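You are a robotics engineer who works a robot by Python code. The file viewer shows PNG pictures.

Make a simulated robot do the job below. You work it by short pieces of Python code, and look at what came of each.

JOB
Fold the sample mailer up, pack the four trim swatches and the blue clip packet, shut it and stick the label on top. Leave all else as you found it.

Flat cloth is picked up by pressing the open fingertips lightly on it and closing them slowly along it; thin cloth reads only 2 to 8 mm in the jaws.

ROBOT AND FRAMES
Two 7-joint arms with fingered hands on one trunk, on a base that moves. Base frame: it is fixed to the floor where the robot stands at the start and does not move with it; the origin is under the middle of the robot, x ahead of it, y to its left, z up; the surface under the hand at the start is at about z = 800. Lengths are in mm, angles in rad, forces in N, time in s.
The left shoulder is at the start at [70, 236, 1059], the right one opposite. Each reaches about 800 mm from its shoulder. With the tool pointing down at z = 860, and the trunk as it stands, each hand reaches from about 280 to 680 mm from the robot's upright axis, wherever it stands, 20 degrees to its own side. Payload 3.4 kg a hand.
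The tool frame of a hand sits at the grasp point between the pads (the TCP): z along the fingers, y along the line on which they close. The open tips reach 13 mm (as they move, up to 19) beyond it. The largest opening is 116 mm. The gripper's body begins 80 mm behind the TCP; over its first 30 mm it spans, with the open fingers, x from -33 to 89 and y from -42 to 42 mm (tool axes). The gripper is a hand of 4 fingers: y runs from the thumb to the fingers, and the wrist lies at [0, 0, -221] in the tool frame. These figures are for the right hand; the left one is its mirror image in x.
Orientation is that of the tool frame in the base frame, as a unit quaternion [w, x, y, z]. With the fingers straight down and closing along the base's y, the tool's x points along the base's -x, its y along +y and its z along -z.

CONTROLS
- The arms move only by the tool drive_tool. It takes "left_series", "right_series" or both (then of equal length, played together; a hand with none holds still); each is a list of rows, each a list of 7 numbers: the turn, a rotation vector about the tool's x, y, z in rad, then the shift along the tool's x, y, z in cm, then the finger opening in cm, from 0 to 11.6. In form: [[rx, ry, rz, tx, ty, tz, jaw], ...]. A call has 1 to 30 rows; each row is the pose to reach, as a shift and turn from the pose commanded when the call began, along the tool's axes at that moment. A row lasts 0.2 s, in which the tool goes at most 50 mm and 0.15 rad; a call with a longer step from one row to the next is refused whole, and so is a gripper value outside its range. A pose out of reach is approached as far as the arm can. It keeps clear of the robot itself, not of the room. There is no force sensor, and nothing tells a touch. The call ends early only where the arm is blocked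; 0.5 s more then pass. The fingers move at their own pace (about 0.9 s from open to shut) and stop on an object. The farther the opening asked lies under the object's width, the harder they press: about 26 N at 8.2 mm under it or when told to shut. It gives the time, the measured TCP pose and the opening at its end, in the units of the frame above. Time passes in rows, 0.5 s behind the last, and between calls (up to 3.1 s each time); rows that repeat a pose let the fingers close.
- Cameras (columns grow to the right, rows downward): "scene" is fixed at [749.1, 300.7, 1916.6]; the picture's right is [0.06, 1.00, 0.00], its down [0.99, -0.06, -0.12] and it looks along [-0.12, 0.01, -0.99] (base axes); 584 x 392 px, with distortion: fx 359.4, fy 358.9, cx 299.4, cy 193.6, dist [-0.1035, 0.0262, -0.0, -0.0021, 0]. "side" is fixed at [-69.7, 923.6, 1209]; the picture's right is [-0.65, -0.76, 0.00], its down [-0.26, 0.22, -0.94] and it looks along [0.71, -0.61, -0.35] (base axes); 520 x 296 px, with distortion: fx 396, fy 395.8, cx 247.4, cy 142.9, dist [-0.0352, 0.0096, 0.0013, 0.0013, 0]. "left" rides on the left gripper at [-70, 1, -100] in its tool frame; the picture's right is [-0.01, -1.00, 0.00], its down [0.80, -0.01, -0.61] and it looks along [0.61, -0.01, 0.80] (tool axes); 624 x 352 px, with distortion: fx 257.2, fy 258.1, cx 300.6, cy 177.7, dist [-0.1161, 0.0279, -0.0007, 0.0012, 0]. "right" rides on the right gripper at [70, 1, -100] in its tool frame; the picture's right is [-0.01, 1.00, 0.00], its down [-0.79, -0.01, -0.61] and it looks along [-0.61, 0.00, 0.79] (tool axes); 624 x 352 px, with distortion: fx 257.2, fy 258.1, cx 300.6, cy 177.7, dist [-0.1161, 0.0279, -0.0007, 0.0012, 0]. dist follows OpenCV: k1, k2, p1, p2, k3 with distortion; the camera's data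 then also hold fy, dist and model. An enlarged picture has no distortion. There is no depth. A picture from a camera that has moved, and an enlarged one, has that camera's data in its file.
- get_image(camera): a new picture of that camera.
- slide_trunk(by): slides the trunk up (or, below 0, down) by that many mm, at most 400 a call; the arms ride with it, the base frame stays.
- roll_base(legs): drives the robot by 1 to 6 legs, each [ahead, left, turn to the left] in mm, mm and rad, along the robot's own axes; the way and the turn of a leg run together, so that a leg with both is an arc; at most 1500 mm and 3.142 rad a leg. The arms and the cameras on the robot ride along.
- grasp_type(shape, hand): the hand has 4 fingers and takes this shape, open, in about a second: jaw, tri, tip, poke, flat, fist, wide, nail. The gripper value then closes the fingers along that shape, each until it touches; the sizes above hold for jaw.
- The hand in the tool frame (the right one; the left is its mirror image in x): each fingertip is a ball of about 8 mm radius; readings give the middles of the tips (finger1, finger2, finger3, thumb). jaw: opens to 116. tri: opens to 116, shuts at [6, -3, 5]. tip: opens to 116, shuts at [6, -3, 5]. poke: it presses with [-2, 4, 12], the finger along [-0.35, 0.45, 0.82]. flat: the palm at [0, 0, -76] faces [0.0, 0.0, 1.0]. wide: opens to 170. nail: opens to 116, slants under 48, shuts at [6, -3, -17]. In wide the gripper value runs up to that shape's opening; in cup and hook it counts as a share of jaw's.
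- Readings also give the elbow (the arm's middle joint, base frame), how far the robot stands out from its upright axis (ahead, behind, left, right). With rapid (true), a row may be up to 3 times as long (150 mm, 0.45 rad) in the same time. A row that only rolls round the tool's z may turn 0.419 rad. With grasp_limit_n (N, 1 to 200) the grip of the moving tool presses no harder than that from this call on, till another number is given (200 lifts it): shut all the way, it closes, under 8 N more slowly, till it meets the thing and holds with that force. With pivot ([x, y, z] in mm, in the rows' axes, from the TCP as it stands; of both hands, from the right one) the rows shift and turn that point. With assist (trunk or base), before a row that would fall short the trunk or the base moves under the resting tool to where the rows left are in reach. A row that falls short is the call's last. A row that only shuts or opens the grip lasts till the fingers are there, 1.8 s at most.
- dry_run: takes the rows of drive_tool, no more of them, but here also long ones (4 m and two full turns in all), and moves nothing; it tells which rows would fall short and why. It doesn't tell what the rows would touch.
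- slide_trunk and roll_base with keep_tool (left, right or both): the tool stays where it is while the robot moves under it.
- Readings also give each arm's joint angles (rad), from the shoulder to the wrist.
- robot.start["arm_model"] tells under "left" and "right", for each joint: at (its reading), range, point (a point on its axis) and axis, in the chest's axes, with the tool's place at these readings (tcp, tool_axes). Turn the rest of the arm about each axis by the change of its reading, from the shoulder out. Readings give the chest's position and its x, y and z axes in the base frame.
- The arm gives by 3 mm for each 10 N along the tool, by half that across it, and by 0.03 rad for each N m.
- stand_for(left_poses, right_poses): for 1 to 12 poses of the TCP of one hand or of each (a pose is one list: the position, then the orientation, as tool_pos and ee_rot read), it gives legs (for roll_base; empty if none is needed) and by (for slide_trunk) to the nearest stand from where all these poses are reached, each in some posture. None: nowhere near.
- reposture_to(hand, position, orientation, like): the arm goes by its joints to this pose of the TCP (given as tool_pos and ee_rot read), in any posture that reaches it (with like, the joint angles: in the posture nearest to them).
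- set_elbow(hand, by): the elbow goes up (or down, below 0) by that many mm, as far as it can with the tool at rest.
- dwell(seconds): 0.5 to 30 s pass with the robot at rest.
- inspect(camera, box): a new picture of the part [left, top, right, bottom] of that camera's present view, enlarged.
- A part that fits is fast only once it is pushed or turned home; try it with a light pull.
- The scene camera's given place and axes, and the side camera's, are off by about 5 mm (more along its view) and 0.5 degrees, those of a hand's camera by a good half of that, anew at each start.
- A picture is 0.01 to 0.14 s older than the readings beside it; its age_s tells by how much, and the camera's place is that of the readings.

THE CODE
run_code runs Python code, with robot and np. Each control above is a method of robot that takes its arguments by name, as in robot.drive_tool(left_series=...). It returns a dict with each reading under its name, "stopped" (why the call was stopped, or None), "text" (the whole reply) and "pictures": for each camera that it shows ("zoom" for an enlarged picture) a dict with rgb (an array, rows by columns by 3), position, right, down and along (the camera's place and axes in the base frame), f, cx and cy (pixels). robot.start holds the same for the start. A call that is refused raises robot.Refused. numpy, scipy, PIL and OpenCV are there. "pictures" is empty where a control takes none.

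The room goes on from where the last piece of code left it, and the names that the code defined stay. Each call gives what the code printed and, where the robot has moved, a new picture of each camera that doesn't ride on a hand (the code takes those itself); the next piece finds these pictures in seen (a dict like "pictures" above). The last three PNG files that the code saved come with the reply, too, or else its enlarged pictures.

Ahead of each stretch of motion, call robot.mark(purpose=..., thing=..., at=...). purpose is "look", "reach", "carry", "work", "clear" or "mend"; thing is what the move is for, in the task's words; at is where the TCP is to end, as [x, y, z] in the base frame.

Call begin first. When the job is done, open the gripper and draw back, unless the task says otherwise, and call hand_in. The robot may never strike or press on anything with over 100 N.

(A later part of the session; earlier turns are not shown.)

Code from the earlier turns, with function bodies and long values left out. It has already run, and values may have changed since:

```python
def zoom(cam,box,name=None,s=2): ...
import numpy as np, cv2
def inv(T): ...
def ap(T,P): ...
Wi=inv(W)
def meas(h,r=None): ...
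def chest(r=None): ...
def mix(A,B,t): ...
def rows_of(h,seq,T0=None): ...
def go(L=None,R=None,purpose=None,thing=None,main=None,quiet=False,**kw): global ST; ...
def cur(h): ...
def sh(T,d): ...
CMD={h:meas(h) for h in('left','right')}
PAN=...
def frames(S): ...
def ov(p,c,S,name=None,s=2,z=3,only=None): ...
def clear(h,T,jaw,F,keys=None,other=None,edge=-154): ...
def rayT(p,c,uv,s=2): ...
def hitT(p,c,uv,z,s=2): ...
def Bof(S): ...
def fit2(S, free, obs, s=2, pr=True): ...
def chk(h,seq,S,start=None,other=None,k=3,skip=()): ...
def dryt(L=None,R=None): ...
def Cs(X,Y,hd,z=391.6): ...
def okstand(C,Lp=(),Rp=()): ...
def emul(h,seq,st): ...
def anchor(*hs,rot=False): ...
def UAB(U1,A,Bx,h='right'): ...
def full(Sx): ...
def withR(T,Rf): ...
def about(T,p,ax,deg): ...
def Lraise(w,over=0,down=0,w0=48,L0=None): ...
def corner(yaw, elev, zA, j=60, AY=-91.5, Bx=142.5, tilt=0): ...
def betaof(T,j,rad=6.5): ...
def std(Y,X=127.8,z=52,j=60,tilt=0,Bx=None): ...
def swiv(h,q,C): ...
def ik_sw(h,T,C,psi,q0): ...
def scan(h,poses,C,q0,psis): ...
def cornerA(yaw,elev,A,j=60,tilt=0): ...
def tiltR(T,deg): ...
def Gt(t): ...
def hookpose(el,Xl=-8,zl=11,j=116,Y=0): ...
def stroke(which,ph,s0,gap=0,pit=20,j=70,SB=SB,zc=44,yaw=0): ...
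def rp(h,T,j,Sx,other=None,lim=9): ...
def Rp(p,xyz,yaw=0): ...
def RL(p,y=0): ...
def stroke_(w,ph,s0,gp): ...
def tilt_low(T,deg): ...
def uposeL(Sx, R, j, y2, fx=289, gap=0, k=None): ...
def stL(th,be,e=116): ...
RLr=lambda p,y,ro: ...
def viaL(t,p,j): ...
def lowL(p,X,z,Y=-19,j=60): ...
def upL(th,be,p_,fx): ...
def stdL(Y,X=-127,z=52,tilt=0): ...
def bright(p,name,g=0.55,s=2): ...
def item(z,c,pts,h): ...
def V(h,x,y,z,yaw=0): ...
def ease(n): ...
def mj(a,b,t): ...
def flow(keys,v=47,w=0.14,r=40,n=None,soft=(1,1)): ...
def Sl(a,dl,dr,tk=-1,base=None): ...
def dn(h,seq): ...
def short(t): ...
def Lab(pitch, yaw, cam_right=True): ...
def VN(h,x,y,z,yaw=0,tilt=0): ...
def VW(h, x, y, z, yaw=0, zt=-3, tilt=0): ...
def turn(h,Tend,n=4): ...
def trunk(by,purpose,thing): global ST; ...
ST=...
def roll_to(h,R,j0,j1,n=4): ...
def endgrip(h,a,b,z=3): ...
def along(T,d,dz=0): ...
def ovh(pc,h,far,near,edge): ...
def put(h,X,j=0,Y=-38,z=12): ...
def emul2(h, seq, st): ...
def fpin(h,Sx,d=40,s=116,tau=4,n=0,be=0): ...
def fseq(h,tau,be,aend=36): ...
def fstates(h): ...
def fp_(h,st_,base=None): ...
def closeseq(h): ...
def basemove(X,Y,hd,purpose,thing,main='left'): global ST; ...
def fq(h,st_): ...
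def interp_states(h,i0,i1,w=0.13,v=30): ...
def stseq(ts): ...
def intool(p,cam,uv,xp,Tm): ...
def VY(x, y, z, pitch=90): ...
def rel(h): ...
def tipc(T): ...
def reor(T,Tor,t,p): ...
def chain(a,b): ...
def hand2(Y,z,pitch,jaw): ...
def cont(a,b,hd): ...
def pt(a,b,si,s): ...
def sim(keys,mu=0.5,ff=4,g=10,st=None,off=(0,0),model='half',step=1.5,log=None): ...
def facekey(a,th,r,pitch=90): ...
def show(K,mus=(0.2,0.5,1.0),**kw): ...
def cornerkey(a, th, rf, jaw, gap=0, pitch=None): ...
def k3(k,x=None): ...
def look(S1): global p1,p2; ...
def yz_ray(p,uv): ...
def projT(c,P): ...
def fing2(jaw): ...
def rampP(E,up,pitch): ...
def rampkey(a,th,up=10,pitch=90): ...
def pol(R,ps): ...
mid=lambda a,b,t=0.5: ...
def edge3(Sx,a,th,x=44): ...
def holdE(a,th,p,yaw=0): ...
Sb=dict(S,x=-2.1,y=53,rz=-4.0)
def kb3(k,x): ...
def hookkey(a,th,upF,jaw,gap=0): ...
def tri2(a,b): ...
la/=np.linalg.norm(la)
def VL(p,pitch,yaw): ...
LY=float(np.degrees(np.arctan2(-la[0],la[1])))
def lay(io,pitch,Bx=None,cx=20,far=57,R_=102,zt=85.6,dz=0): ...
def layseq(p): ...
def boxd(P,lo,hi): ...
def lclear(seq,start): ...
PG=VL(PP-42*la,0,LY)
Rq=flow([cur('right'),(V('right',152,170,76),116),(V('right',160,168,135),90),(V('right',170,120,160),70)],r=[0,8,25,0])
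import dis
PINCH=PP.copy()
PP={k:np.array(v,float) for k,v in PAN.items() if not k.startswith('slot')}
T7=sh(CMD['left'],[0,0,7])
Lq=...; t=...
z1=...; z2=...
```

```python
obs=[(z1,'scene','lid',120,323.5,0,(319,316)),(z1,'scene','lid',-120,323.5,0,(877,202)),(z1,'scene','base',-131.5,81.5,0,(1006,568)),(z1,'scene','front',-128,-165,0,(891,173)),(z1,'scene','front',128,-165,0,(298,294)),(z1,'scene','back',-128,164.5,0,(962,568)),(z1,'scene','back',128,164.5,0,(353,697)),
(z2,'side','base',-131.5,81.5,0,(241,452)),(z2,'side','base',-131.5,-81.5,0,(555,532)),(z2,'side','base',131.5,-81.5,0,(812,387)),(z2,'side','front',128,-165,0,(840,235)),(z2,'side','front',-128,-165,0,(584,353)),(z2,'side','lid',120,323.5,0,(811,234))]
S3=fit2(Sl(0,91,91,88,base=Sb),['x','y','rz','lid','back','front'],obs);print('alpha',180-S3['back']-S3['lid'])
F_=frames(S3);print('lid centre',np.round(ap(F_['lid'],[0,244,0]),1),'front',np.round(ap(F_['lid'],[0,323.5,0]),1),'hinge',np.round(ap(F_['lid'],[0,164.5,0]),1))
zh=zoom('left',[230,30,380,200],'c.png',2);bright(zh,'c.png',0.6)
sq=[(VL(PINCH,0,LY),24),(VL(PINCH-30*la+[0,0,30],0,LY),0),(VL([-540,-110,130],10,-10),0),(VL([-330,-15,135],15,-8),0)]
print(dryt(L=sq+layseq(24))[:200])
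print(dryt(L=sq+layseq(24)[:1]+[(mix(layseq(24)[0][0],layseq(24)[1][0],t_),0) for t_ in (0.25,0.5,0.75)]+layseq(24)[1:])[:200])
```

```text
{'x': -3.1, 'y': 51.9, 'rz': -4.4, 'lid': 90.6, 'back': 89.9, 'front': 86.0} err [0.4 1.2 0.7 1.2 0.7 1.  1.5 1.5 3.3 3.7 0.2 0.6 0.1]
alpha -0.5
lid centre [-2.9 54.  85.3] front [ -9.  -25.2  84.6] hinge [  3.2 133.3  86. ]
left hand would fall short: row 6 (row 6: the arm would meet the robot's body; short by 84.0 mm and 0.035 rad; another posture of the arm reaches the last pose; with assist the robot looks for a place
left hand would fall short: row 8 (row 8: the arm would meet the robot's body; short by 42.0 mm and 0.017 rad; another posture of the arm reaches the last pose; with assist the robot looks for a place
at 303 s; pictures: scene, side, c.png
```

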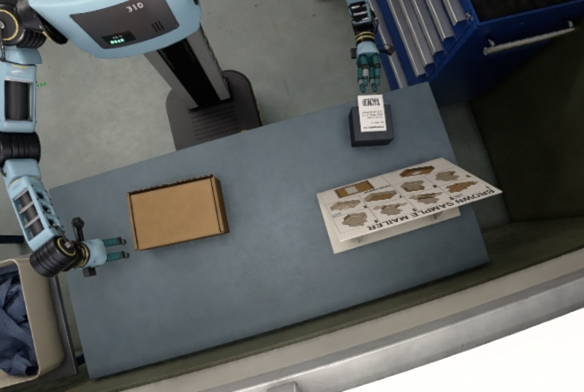

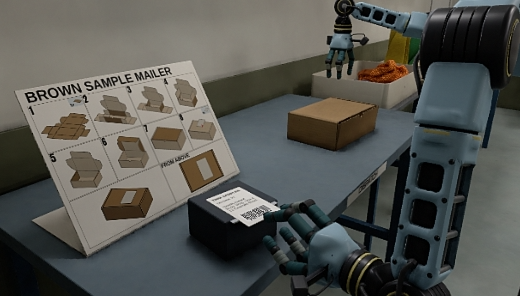

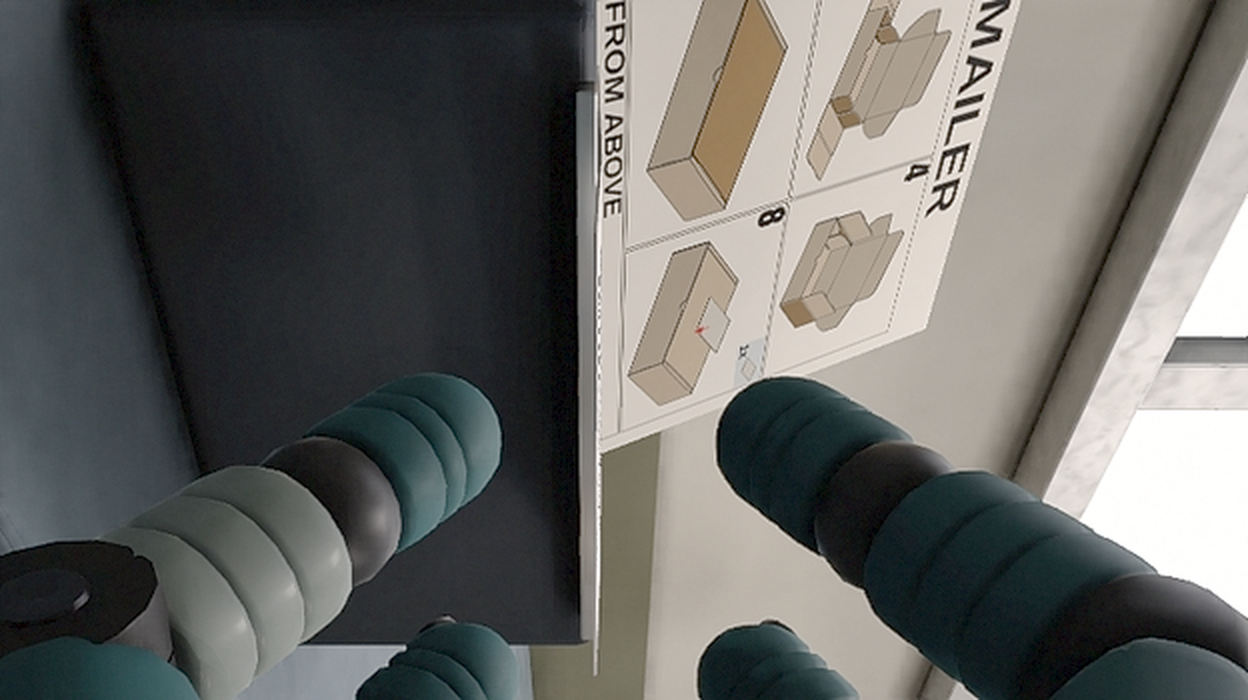

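```python
PT=VL(PINCH+[1.8,-1.8,-1.2],0,LY)
Lq=[(mix(PG,PT,0.35),20),(mix(PG,PT,0.8),15),(PT,12),(PT,12)]
t=dryt(L=Lq);print(t,lclear(Lq,cur('left')))
if 'every row' in t:
    go(L=Lq[:3],purpose='reach',thing='label',main='left')
    zh=zoom('left',[230,80,380,230],'c.png',2);bright(zh,'c.png',0.6)
    zl1=zoom('scene',[330,70,427,137],'a.png',2);bright(zl1,'a.png',0.8)
```

```text
every row is in reach {'label': 3.9, 'disp': 5.4, 'table': 22.8}
t 304.0 rows 3
left at [-655.6 -126.4   75.9] off [-1.2  2.1  2. ] 0.01 gap 12.9 q [ 0.52  1.42 -2.03  1.17  1.41  1.56 -2.87] tips [[-19, 11, 3], [20, 9, 2], [20, -11, 4], [-18, -13, 4]]
right at [170.9 121.1 165. ] off [0.9 1.1 0. ] 0.007 gap 71.0 q [ 1.07  0.52 -0.77  1.18 -2.19  1.83  1.95] tips [[19, 43, 5], [-19, 43, 5], [-19, -43, 5], [17, -43, 5]]
at 304 s; pictures: scene, side, c.png, a.png
```

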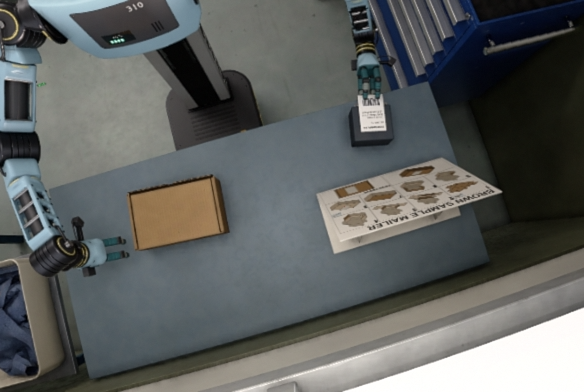

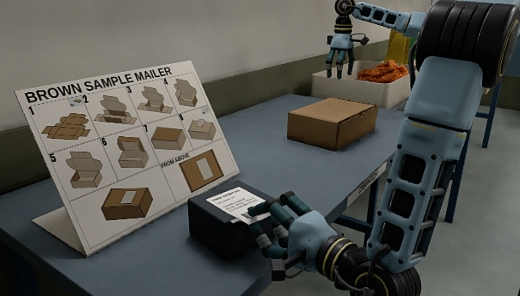

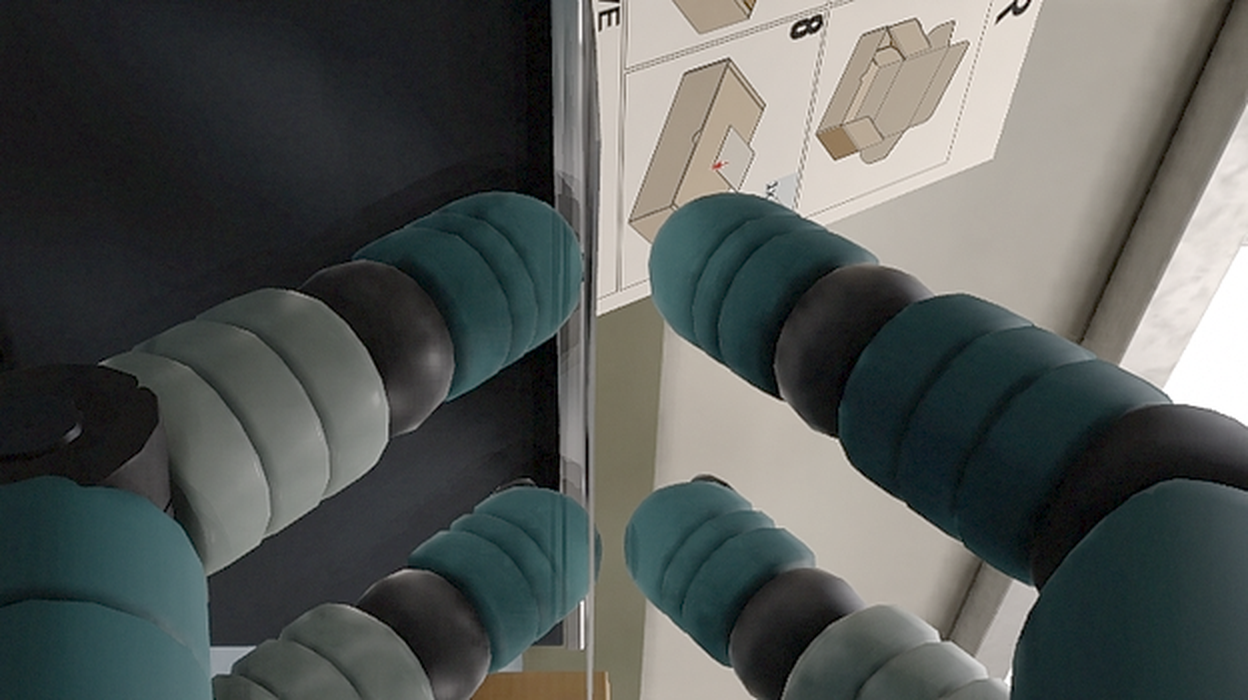

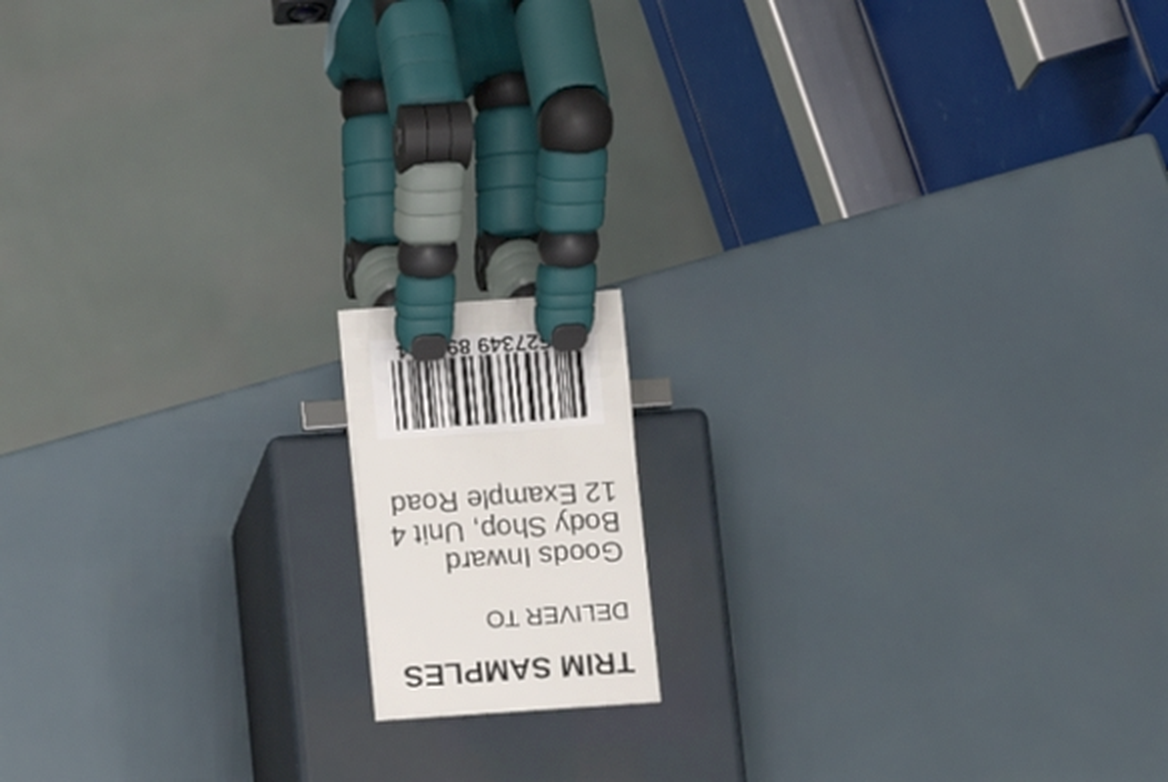

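```python
PT2=sh(PT,4.5*la+[0,0,-2.3])
go(L=[(PT2,12),(PT2,0)],purpose='reach',thing='label',main='left',grasp_limit_n=14)
zh=zoom('left',[230,80,380,230],'c.png',2);bright(zh,'c.png',0.6)
zl1=zoom('scene',[330,70,427,137],'a.png',2);bright(zl1,'a.png',0.8)
zl2=zoom('side',[195,175,315,275],'b.png',2);bright(zl2,'b.png',0.7)
```

```text
t 305.5 rows 2
left at [-652.5 -120.6   74.6] off [0.9 3.5 3. ] 0.009 gap 0.1 q [ 0.52  1.41 -2.02  1.16  1.41  1.55 -2.87] tips [[-19, 6, 4], [18, 6, 2], [19, -4, 4], [-18, -5, 4]]
right at [171.9 120.  163.1] off [ 1.9 -0.  -1.9] 0.007 gap 71.0 q [ 1.07  0.52 -0.77  1.18 -2.19  1.83  1.95] tips [[19, 43, 5], [-19, 43, 5], [-19, -43, 5], [17, -43, 5]]
at 305 s; pictures: scene, side, c.png, a.png, b.png
```

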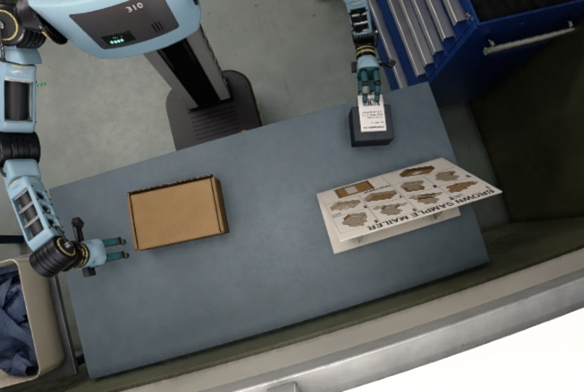

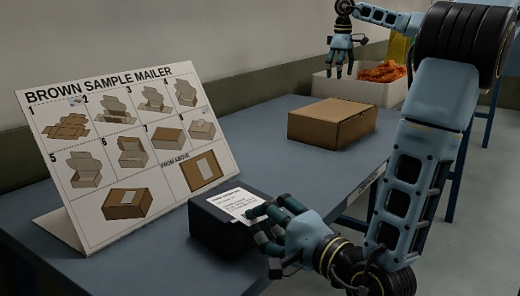

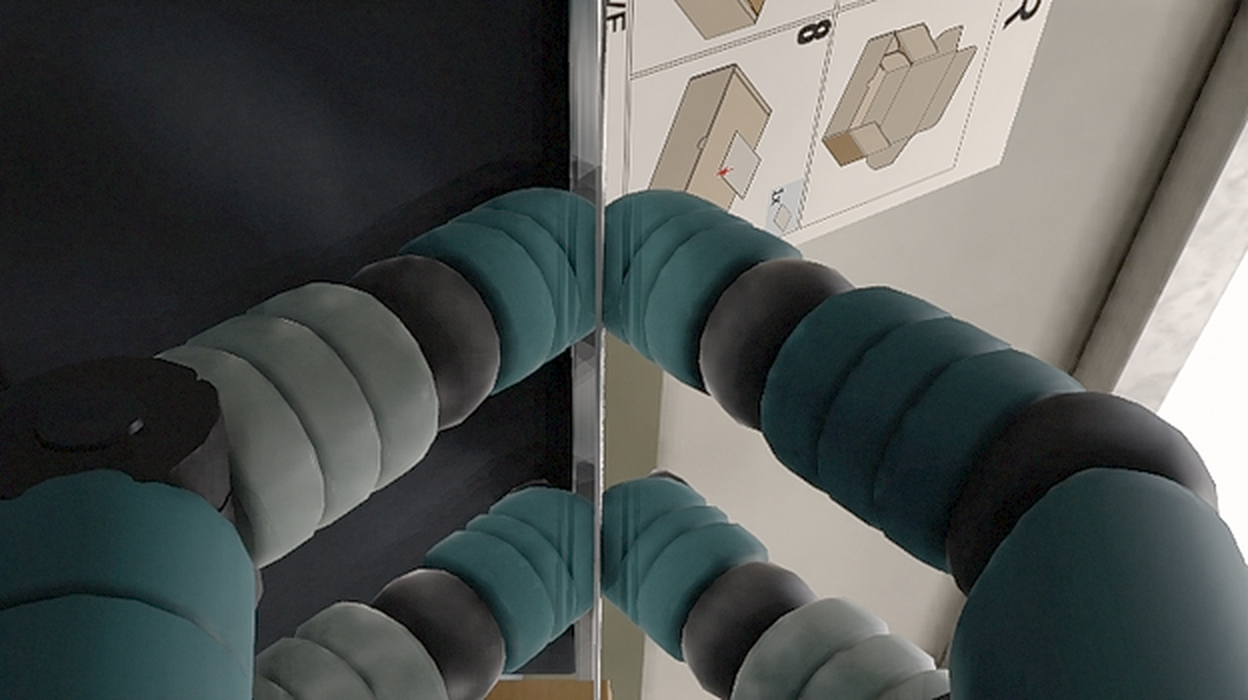

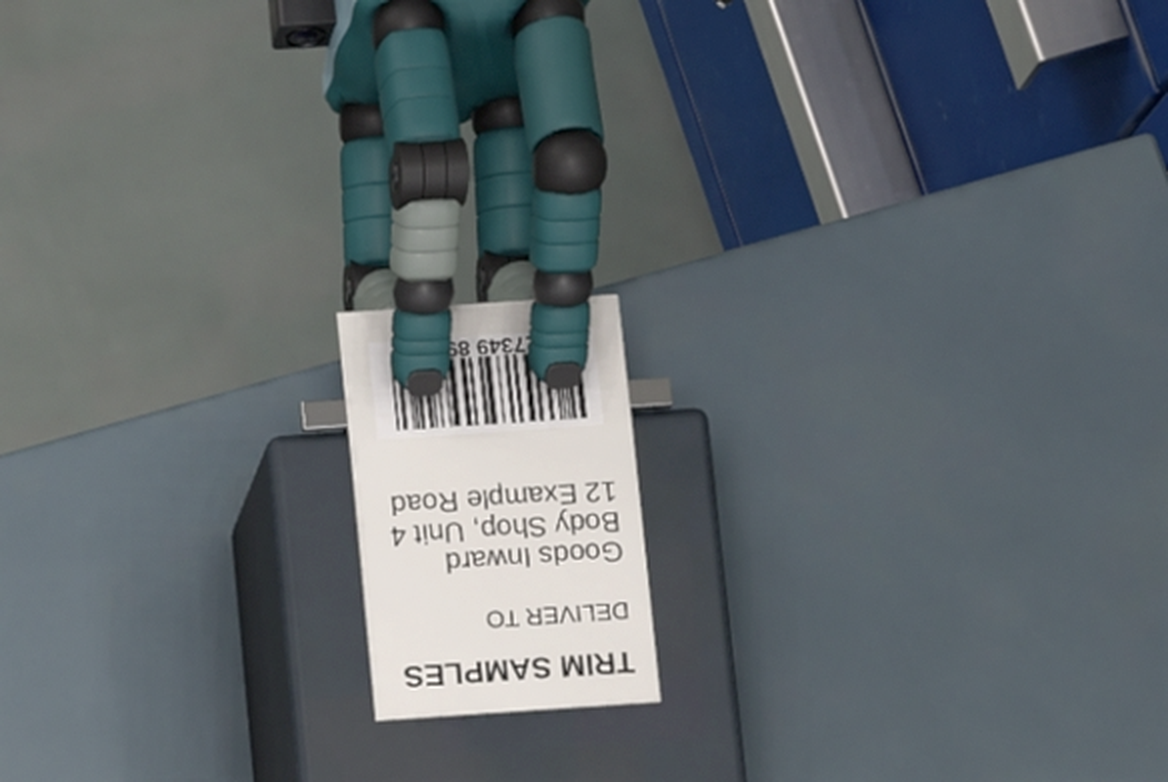

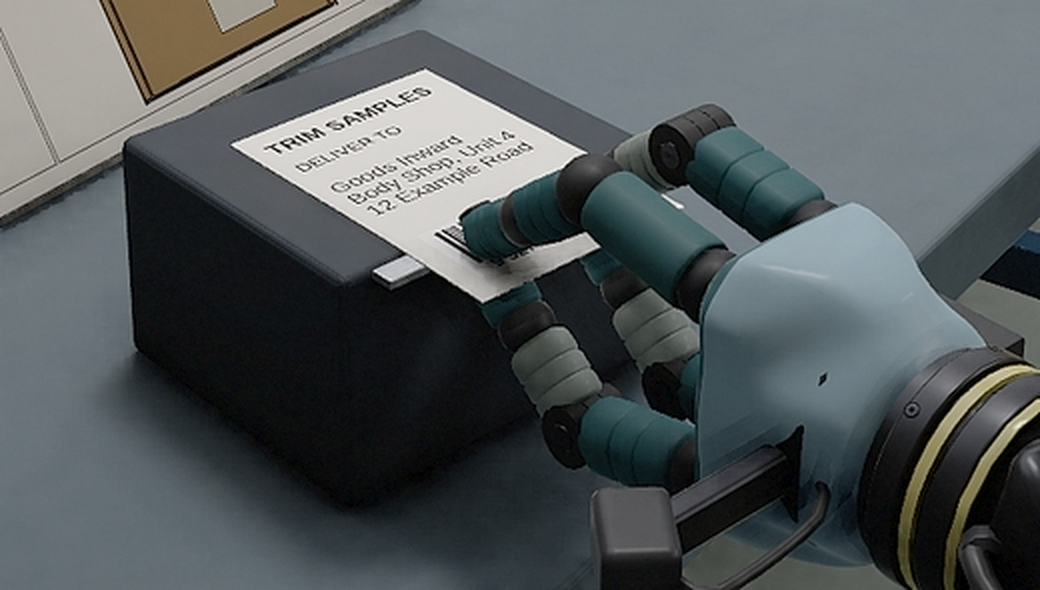

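```python
T0_=CMD['left']
Lq=[(sh(T0_,-f*la+[0,0,u]),0) for f,u in [(3,2),(6,8),(9,18),(13,32),(18,46)]]
t=dryt(L=Lq);print(t)
if 'every row' in t:
    go(L=Lq,purpose='work',thing='label',main='left')
    pl=robot.get_image(camera='left')['pictures']['left'];bright(pl,'c.png',0.7)
    zl1=zoom('scene',[325,60,435,150],'a.png',2);bright(zl1,'a.png',0.8)
    zl2=zoom('side',[185,150,330,275],'b.png',2);bright(zl2,'b.png',0.7)
```

```text
every row is in reach
t 307.0 rows 5
left at [-658.7 -139.5  117.6] off [-1.6  2.1  0. ] 0.005 gap 0.1 q [ 0.55  1.6  -1.99  1.35  1.32  1.51 -2.88] tips [[-19, 6, 3], [19, 6, 2], [19, -4, 5], [-18, -4, 5]]
right at [170.4 120.4 162.7] off [ 0.4  0.4 -2.3] 0.007 gap 71.0 q [ 1.07  0.52 -0.77  1.18 -2.19  1.83  1.95] tips [[19, 43, 5], [-19, 43, 5], [-19, -43, 5], [17, -43, 5]]
at 307 s; pictures: scene, side, c.png, a.png, b.png
```

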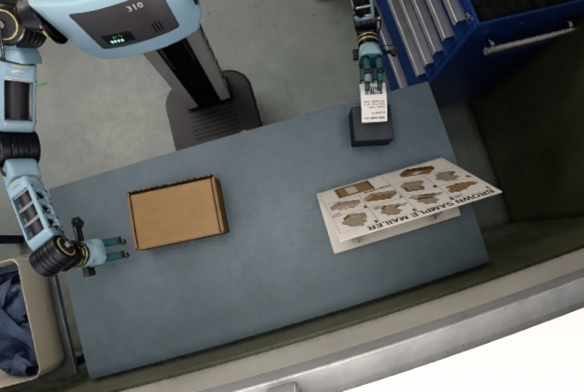

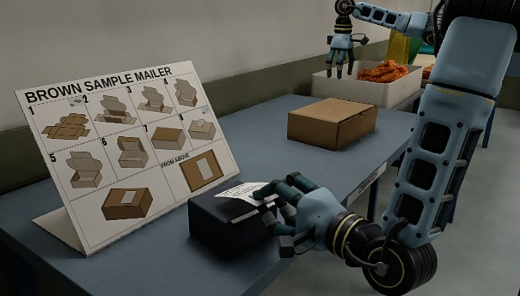

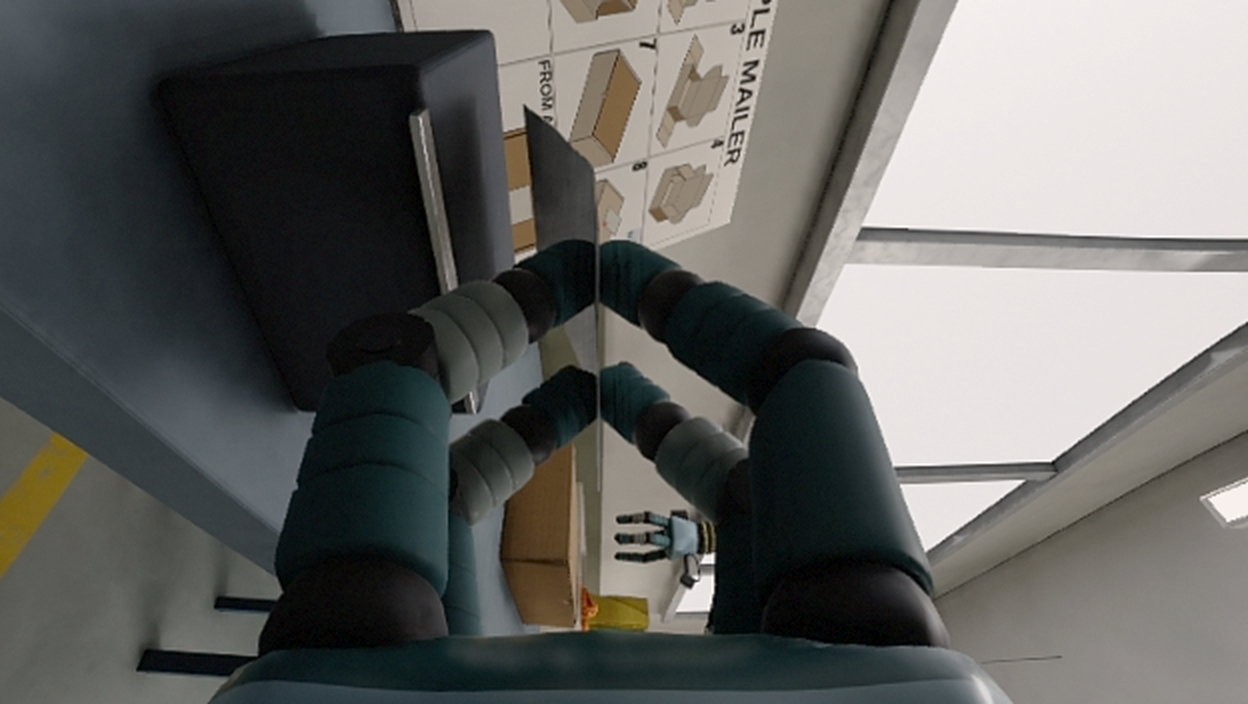

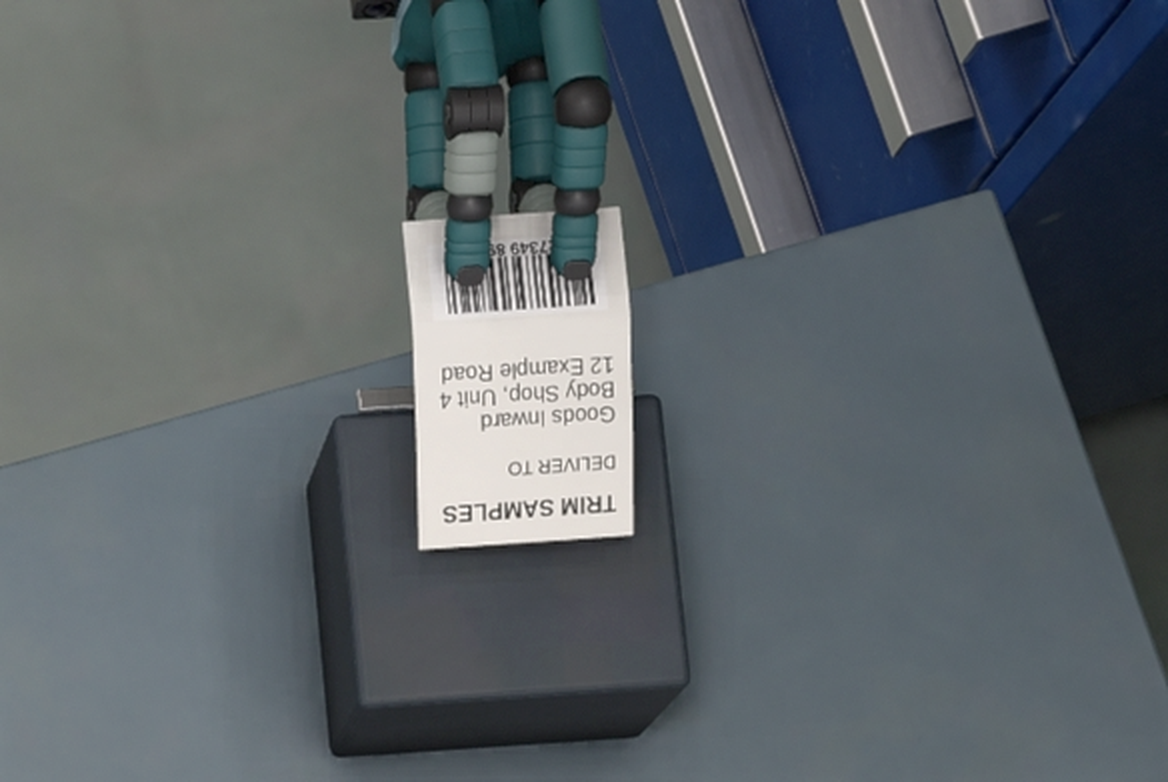

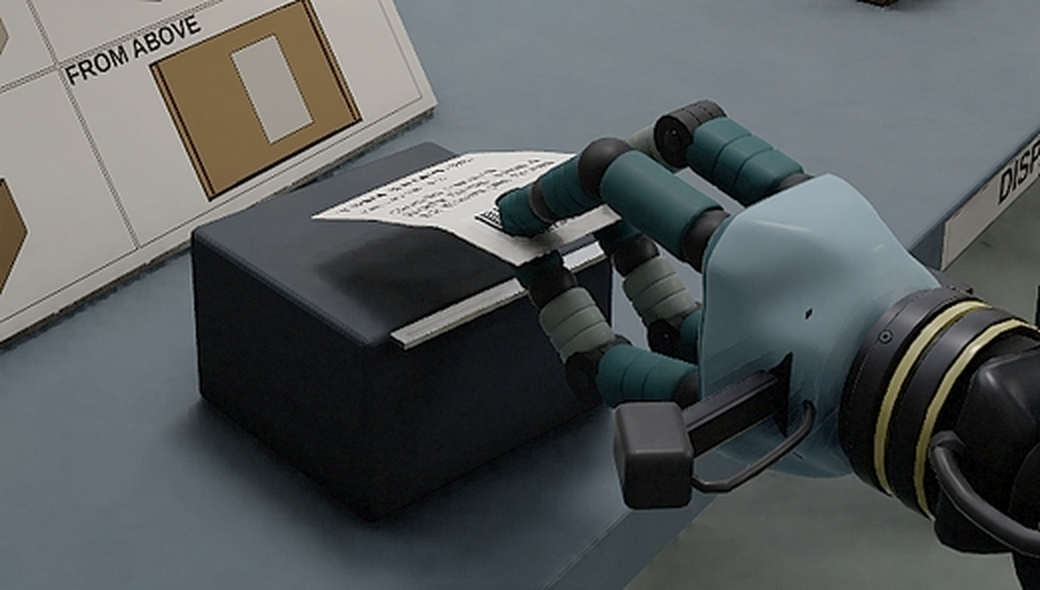

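```python
Tm=meas('left');Tm=Tm[0] if isinstance(Tm,tuple) else Tm
for nm,us,ud in [('far left',(633,535),(311,217)),('near left',(620,207),(516,263))]:
    p,e=tri2(rayT(zl1,'scene',us),rayT(zl2,'side',ud));print(nm,np.round(p,1),round(e,1),'tool',np.round(ap(inv(Tm),p),1))
    if nm=='far left': zf=p[2]
    else: zn=p[2]
print('far right',np.round(ap(inv(Tm),hitT(zl1,'scene',(419,550),zf)),1),'near right',np.round(ap(inv(Tm),hitT(zl1,'scene',(402,222),zn)),1))
p,e=tri2(rayT(zl1,'scene',(633,535)),rayT(pl,'left',(526,104)));print('far left by hand cam',np.round(ap(inv(Tm),p),1),round(e,1))
BL=Bof(S3).copy();BL[:3,3]=[-2.9,53.5,0];ZT=85.5
def LY_(y,h_,p,x=20): return BL@VY(x,y,ZT+h_,p)
Lseq=[(LY_(-28,70,10),0),(LY_(-28,45,12),0),(LY_(-36,30,23),0),(LY_(-40,17,36),0),(LY_(-62,20,36),6),(LY_(-110,60,45),20),(VL([-200,-60,190],60,0),40)]
Rseq=[(BL@VY(110,50,150,76),0),(LY_(48,30,74),0),(LY_(48,6,74),0),(LY_(-50,6,82),0),(LY_(-50,40,82),0),(BL@VY(230,-120,200,75),40)]
for X0,Y0 in [(40,-459),(80,-459),(120,-459),(160,-459),(120,-440)]:
    M=chest()@inv(Cs(X0,Y0,0,424.3))
    pre=[(VL([-520,-85,150],5,-10),0),(VL([-330,-10,160],8,-8),0)]
    print(X0,Y0,dryt(L=pre+[(M@T,j) for T,j in Lseq])[:130],'||',dryt(R=[(M@T,j) for T,j in Rseq])[:130])
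```

```text
far left [-676.4  -36.7   92.2] 0.2 tool [-39.3  25.8  96.5]
near left [-699.4 -143.5  119.2] 0.3 tool [-38.8  -1.6 -12.6]
far right [36.7 25.7 96.9] near right [ 37.7  -1.7 -12.3]
far left by hand cam [-38.1  28.2  95.4] 1.7
40 -459 left hand would fall short: row 1, 2, 3, 4, 5, 6, 7, 8, 9 (row 1: joint 3, 7 at its end (1 is at the shoulder); short by 13.0 mm a || every row is in reach
80 -459 left hand would fall short: row 1, 2, 3, 4, 5, 6, 7, 8, 9 (row 1: joint 3, 7 at its end (1 is at the shoulder); short by 13.0 mm a || every row is in reach
120 -459 left hand would fall short: row 1, 2, 3, 4, 5, 6, 7, 8, 9 (row 1: joint 3, 7 at its end (1 is at the shoulder); short by 13.0 mm a || every row is in reach
160 -459 left hand would fall short: row 1, 2, 3, 4, 5, 6, 7, 8, 9 (row 1: joint 3, 7 at its end (1 is at the shoulder); short by 13.0 mm a || right hand would fall short: row 2, 3 (row 2: the arm would meet the robot's body; short by 17.0 mm and 0.0 rad; another posture o
120 -440 left hand would fall short: row 1, 2, 3, 4, 5, 6, 7, 8, 9 (row 1: joint 3, 7 at its end (1 is at the shoulder); short by 13.0 mm a || every row is in reach
at 307 s; pictures: scene, side
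```

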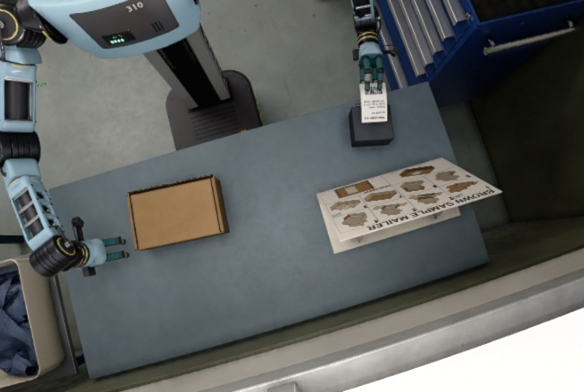

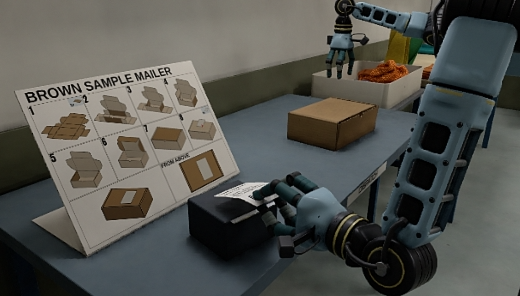

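```python
for X0 in (60,100,130):
  for p1_,p2_,ph in [(12,16,14),(18,22,18),(24,26,22)]:
    M=chest()@inv(Cs(X0,-459,0,424.3));dx=X0+92
    Lc=[(VL([-560+dx,-105,135],p1_,-11),0),(VL([-350+dx,0,165],p2_,-8),0),(LY_(-22,78,ph),0),(LY_(-26,50,ph),0),(LY_(-36,30,26),0),(LY_(-40,17,36),0),(LY_(-62,20,36),6),(LY_(-110,60,45),20)]
    print(X0,p1_,p2_,ph,dryt(L=[(M@T,j) for T,j in Lc])[:140])
```

```text
60 12 16 14 left hand would fall short: row 2, 3, 4, 5, 6, 7, 8 (row 2: joint 3, 7 at its end (1 is at the shoulder); short by 163.0 mm and 0.052 rad; a
60 18 22 18 left hand would fall short: row 2 (row 2: joint 3, 7 at its end (1 is at the shoulder); short by 137.0 mm and 0.052 rad; another posture of 
60 24 26 22 every row is in reach
100 12 16 14 left hand would fall short: row 2, 3, 4, 5, 6, 7, 8 (row 2: joint 3, 7 at its end (1 is at the shoulder); short by 163.0 mm and 0.052 rad; a
100 18 22 18 left hand would fall short: row 2 (row 2: joint 3, 7 at its end (1 is at the shoulder); short by 137.0 mm and 0.052 rad; another posture of 
100 24 26 22 every row is in reach
130 12 16 14 left hand would fall short: row 2, 3, 4, 5, 6, 7, 8 (row 2: joint 3, 7 at its end (1 is at the shoulder); short by 163.0 mm and 0.052 rad; a
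130 18 22 18 left hand would fall short: row 2 (row 2: joint 3, 7 at its end (1 is at the shoulder); short by 137.0 mm and 0.052 rad; another posture of 
130 24 26 22 every row is in reach
at 307 s; pictures: scene, side
```

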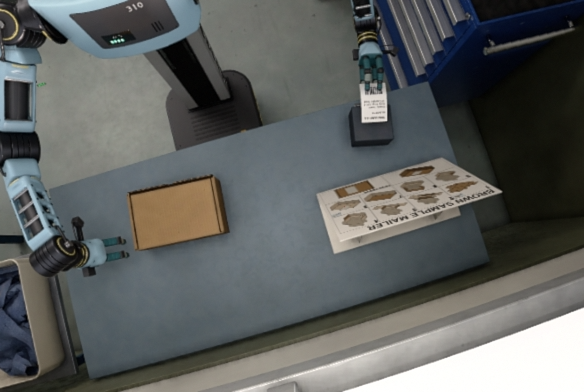

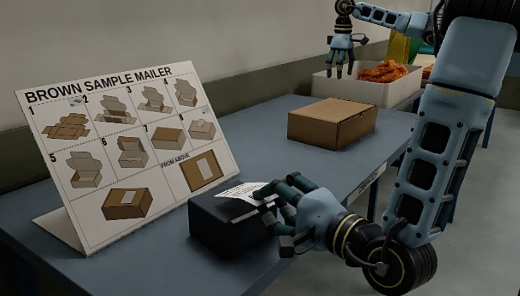

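```python
for X0 in (70,100):
  for p1_,p2_,ph in [(24,27,12),(24,27,16),(28,30,14)]:
    M=chest()@inv(Cs(X0,-459,0,424.3));dx=X0+92;Mi=inv(M)
    keys=[(Mi@CMD['left'],0),(VL([-560+dx,-105,140],p1_,-11),0),(VL([-360+dx,-5,178],p2_,-8),0),(LY_(-26,74,ph),0)]
    Lc=flow(keys,v=44,r=[0,50,80,0])
    Lc2=Lc+[(LY_(-26,48,ph),0),(LY_(-36,30,24),0),(LY_(-40,17,36),0),(LY_(-62,20,36),6),(LY_(-110,60,45),20)]
    print(X0,p1_,p2_,ph,len(Lc),dryt(L=[(M@T,j) for T,j in Lc2])[:140])
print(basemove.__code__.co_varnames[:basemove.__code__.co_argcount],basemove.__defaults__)
print([k for k in ST.keys()][:40])
```

```text
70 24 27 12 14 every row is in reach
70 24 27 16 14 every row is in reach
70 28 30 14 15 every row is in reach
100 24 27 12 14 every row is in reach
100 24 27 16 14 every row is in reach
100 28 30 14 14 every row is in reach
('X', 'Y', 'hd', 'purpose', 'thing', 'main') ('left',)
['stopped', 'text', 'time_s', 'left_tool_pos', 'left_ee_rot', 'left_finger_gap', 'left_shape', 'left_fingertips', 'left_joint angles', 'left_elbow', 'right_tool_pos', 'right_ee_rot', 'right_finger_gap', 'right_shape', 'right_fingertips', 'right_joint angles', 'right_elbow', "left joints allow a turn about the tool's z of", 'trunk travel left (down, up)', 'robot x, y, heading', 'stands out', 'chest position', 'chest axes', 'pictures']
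at 307 s; pictures: scene, side
```

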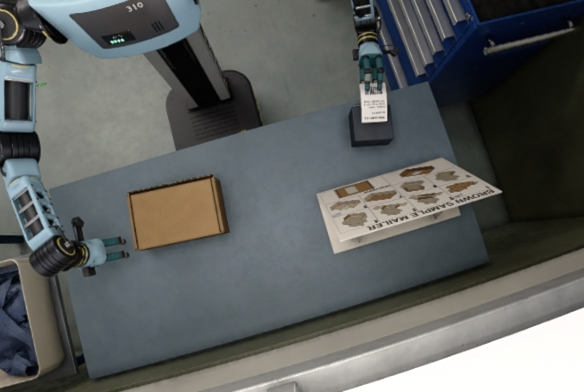

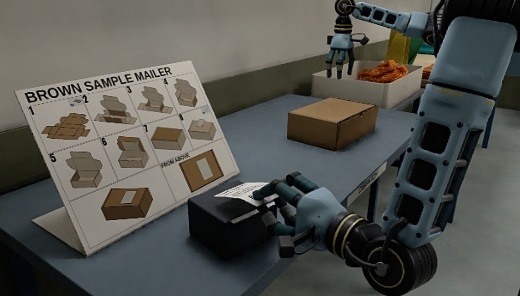

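```python
print('right elbow',np.round(ap(Wi,np.array(ST['right_elbow'],float))),'left elbow',np.round(ap(Wi,np.array(ST['left_elbow'],float))),ST['stands out'])
basemove(80,-459,0,'carry','label','left')
print(np.round(chest()[:3,3],1),np.round(tipc(CMD['left']),1),np.round(tipc(CMD['right']),1))
```

```text
right elbow [ 263. -170.  322.] left elbow [-602. -396.  402.] [628.0, 263.0, 684.0, 430.0]
None 309.2 [  78.5 -460.7  424.4] 90.1
left anchored by [-0.1  4.2 -0.1]
right anchored by [ 1.4  2.2 -1.9]
[  78.5 -460.7  424.4] [-484.  -135.1  117.3] [343.2 121.1 158.4]
at 309 s; pictures: scene, side
```

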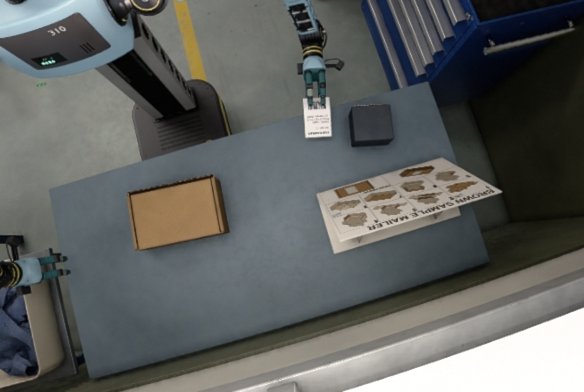

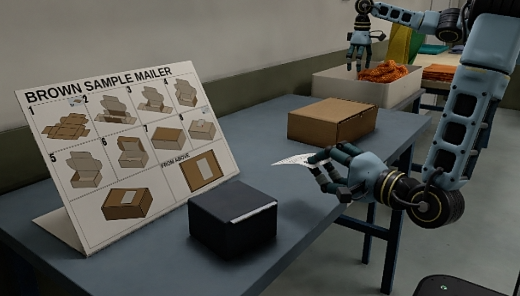

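```python
keys=[cur('left'),(VL([-390,-105,140],24,-11),0),(VL([-190,-5,178],27,-8),0),(LY_(-26,66,13,x=20.8),0)]
Lq=flow(keys,v=44,r=[0,50,80,0])
Rq=flow([cur('right'),(BL@VY(135,62,165,76),0)],n=len(Lq))
print(len(Lq),len(Rq))
print('label end z',[int(ap(T,[0,25,96])[2]) for T,_ in Lq],[int(ap(T,[38,25,96])[0]) for T,_ in Lq])
t=dryt(L=Lq,R=Rq);print(t)
if 'every row' in t:
    go(L=Lq,R=Rq,purpose='carry',thing='label',main='left')
    pl=robot.get_image(camera='left')['pictures']['left'];bright(pl,'c.png',0.7)
    z1=zoom('scene',[110,150,245,262],'a.png',2);bright(z1,'a.png',0.7)
    z2=zoom('side',[280,60,400,160],'b.png',2);bright(z2,'b.png',0.6)
```

```text
14 14
label end z [89, 85, 82, 85, 91, 97, 103, 108, 111, 111, 110, 108, 107, 106] [-411, -382, -350, -313, -276, -239, -201, -163, -123, -82, -40, 0, 41, 60]
every row is in reach
t 313.3 rows 14
left at [ 18.5  18.8 156.8] off [ 3.  -2.3  4.2] 0.007 gap 0.1 q [ 1.19  0.56 -2.02  2.12 -0.42 -1.6  -1.22] tips [[-20, 5, 3], [18, 6, 1], [20, -4, 3], [-18, -4, 5]]
right at [136.8 103.3 170.5] off [ 0.5 -0.4  0.6] 0.006 gap 0.4 q [ 1.16  0.29 -1.12  1.42 -2.24  1.68  1.03] tips [[19, 7, 5], [-19, 7, 4], [-19, -6, 4], [18, -5, 4]]
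at 313 s; pictures: scene, side, c.png, a.png, b.png
```

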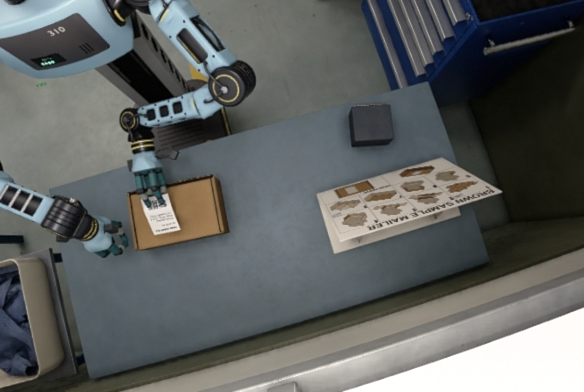

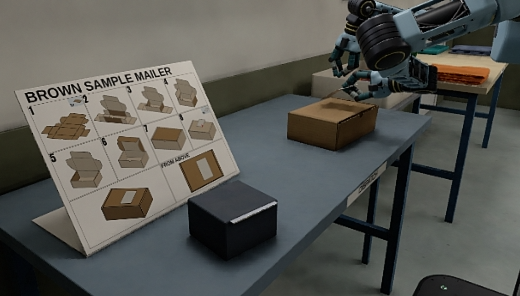

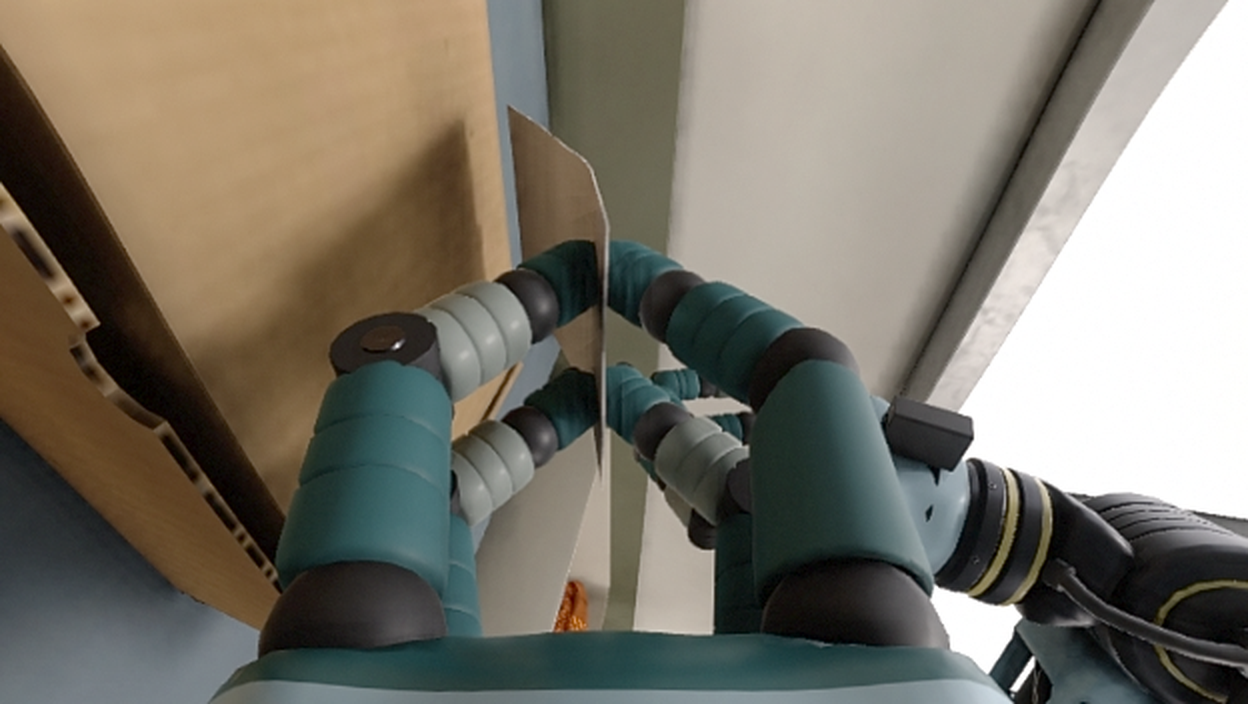

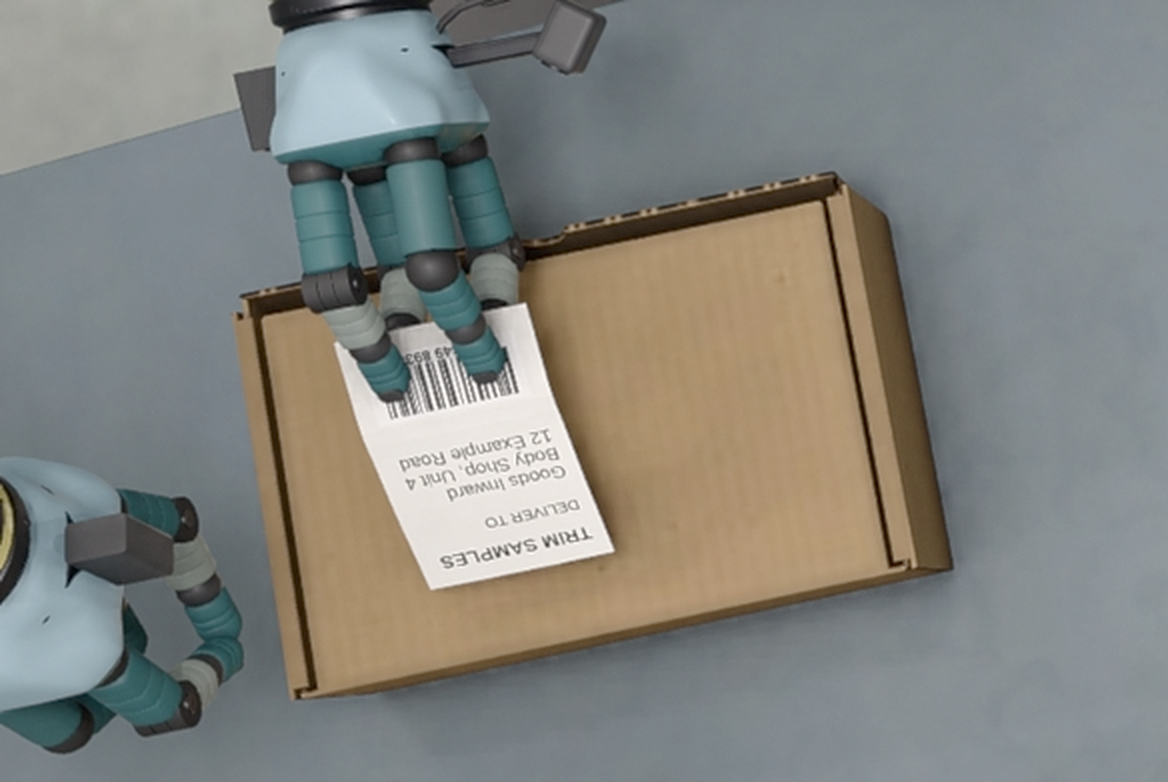

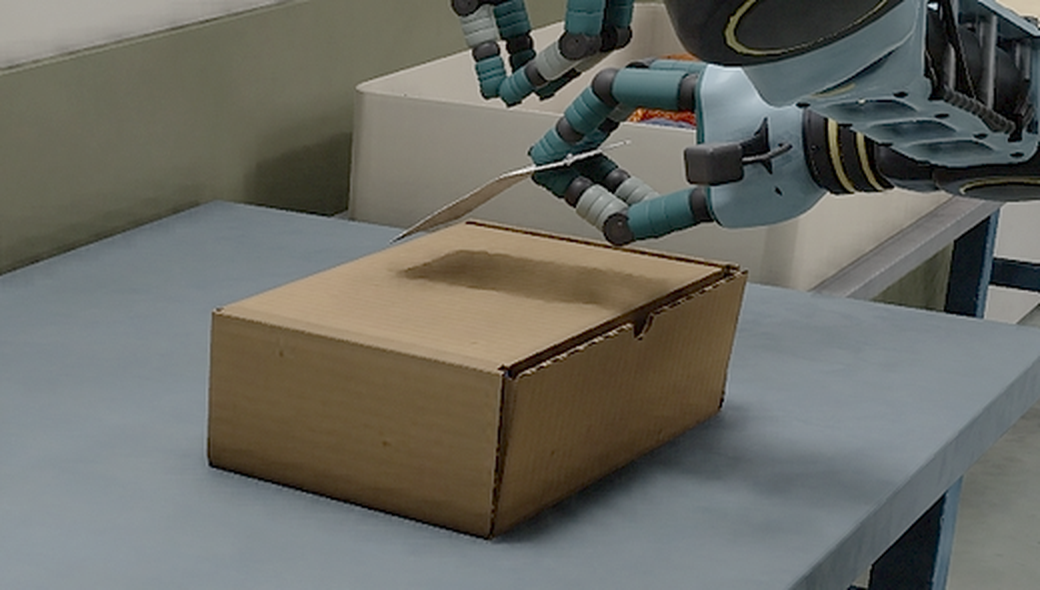

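```python
Li=inv(BL)
pfl,e=tri2(rayT(z1,'scene',(614,551)),rayT(z2,'side',(391,241)));print('far left',np.round(ap(Li,pfl),1),round(e,1))
pnl,e=tri2(rayT(z1,'scene',(526,303)),rayT(z2,'side',(568,160)));print('near left',np.round(ap(Li,pnl),1),round(e,1))
print('far right',np.round(ap(Li,hitT(z1,'scene',(430,589),pfl[2])),1))
p,e=tri2(rayT(z1,'scene',(335,343)),rayT(z2,'side',(630,142)));print('near right',np.round(ap(Li,p),1),round(e,1))
p,e=tri2(rayT(z1,'scene',(614,551)),rayT(pl,'left',(508,105)));print('far left (hand)',np.round(ap(Li,p),1),round(e,1))
print('lid corners',[np.round(ap(Li,hitT(z1,'scene',uv,85.3)),1).tolist() for uv in [(262,316),(822,202),(890,566),(315,686)]])
Tm=meas('left');Tm=Tm[0] if isinstance(Tm,tuple) else Tm
print('tips meas',np.round(ap(Li,tipc(Tm)),1),'cmd',np.round(ap(Li,tipc(CMD['left'])),1),'near left in tool',np.round(ap(inv(Tm),pnl),1),'far',np.round(ap(inv(Tm),pfl),1))
```

```text
far left [-15.9  49.9 105.4] 1.2
near left [-16.1 -48.  162.8] 1.8
far right [ 59.7  50.8 105.4]
near right [ 59.5 -46.6 160.6] 0.0
far left (hand) [-14.3  50.3 100.3] 0.7
lid corners [[119.6, -79.3, 85.3], [-121.2, -79.0, 85.3], [-122.2, 78.8, 85.3], [120.7, 78.8, 85.3]]
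tips meas [ 24.  -28.1 155.7] cmd [ 20.8 -26.  151.5] near left in tool [-40.1  -2.5 -16.1] far [-40.1  32.1  92. ]
at 313 s; pictures: none, as the robot has not moved
```

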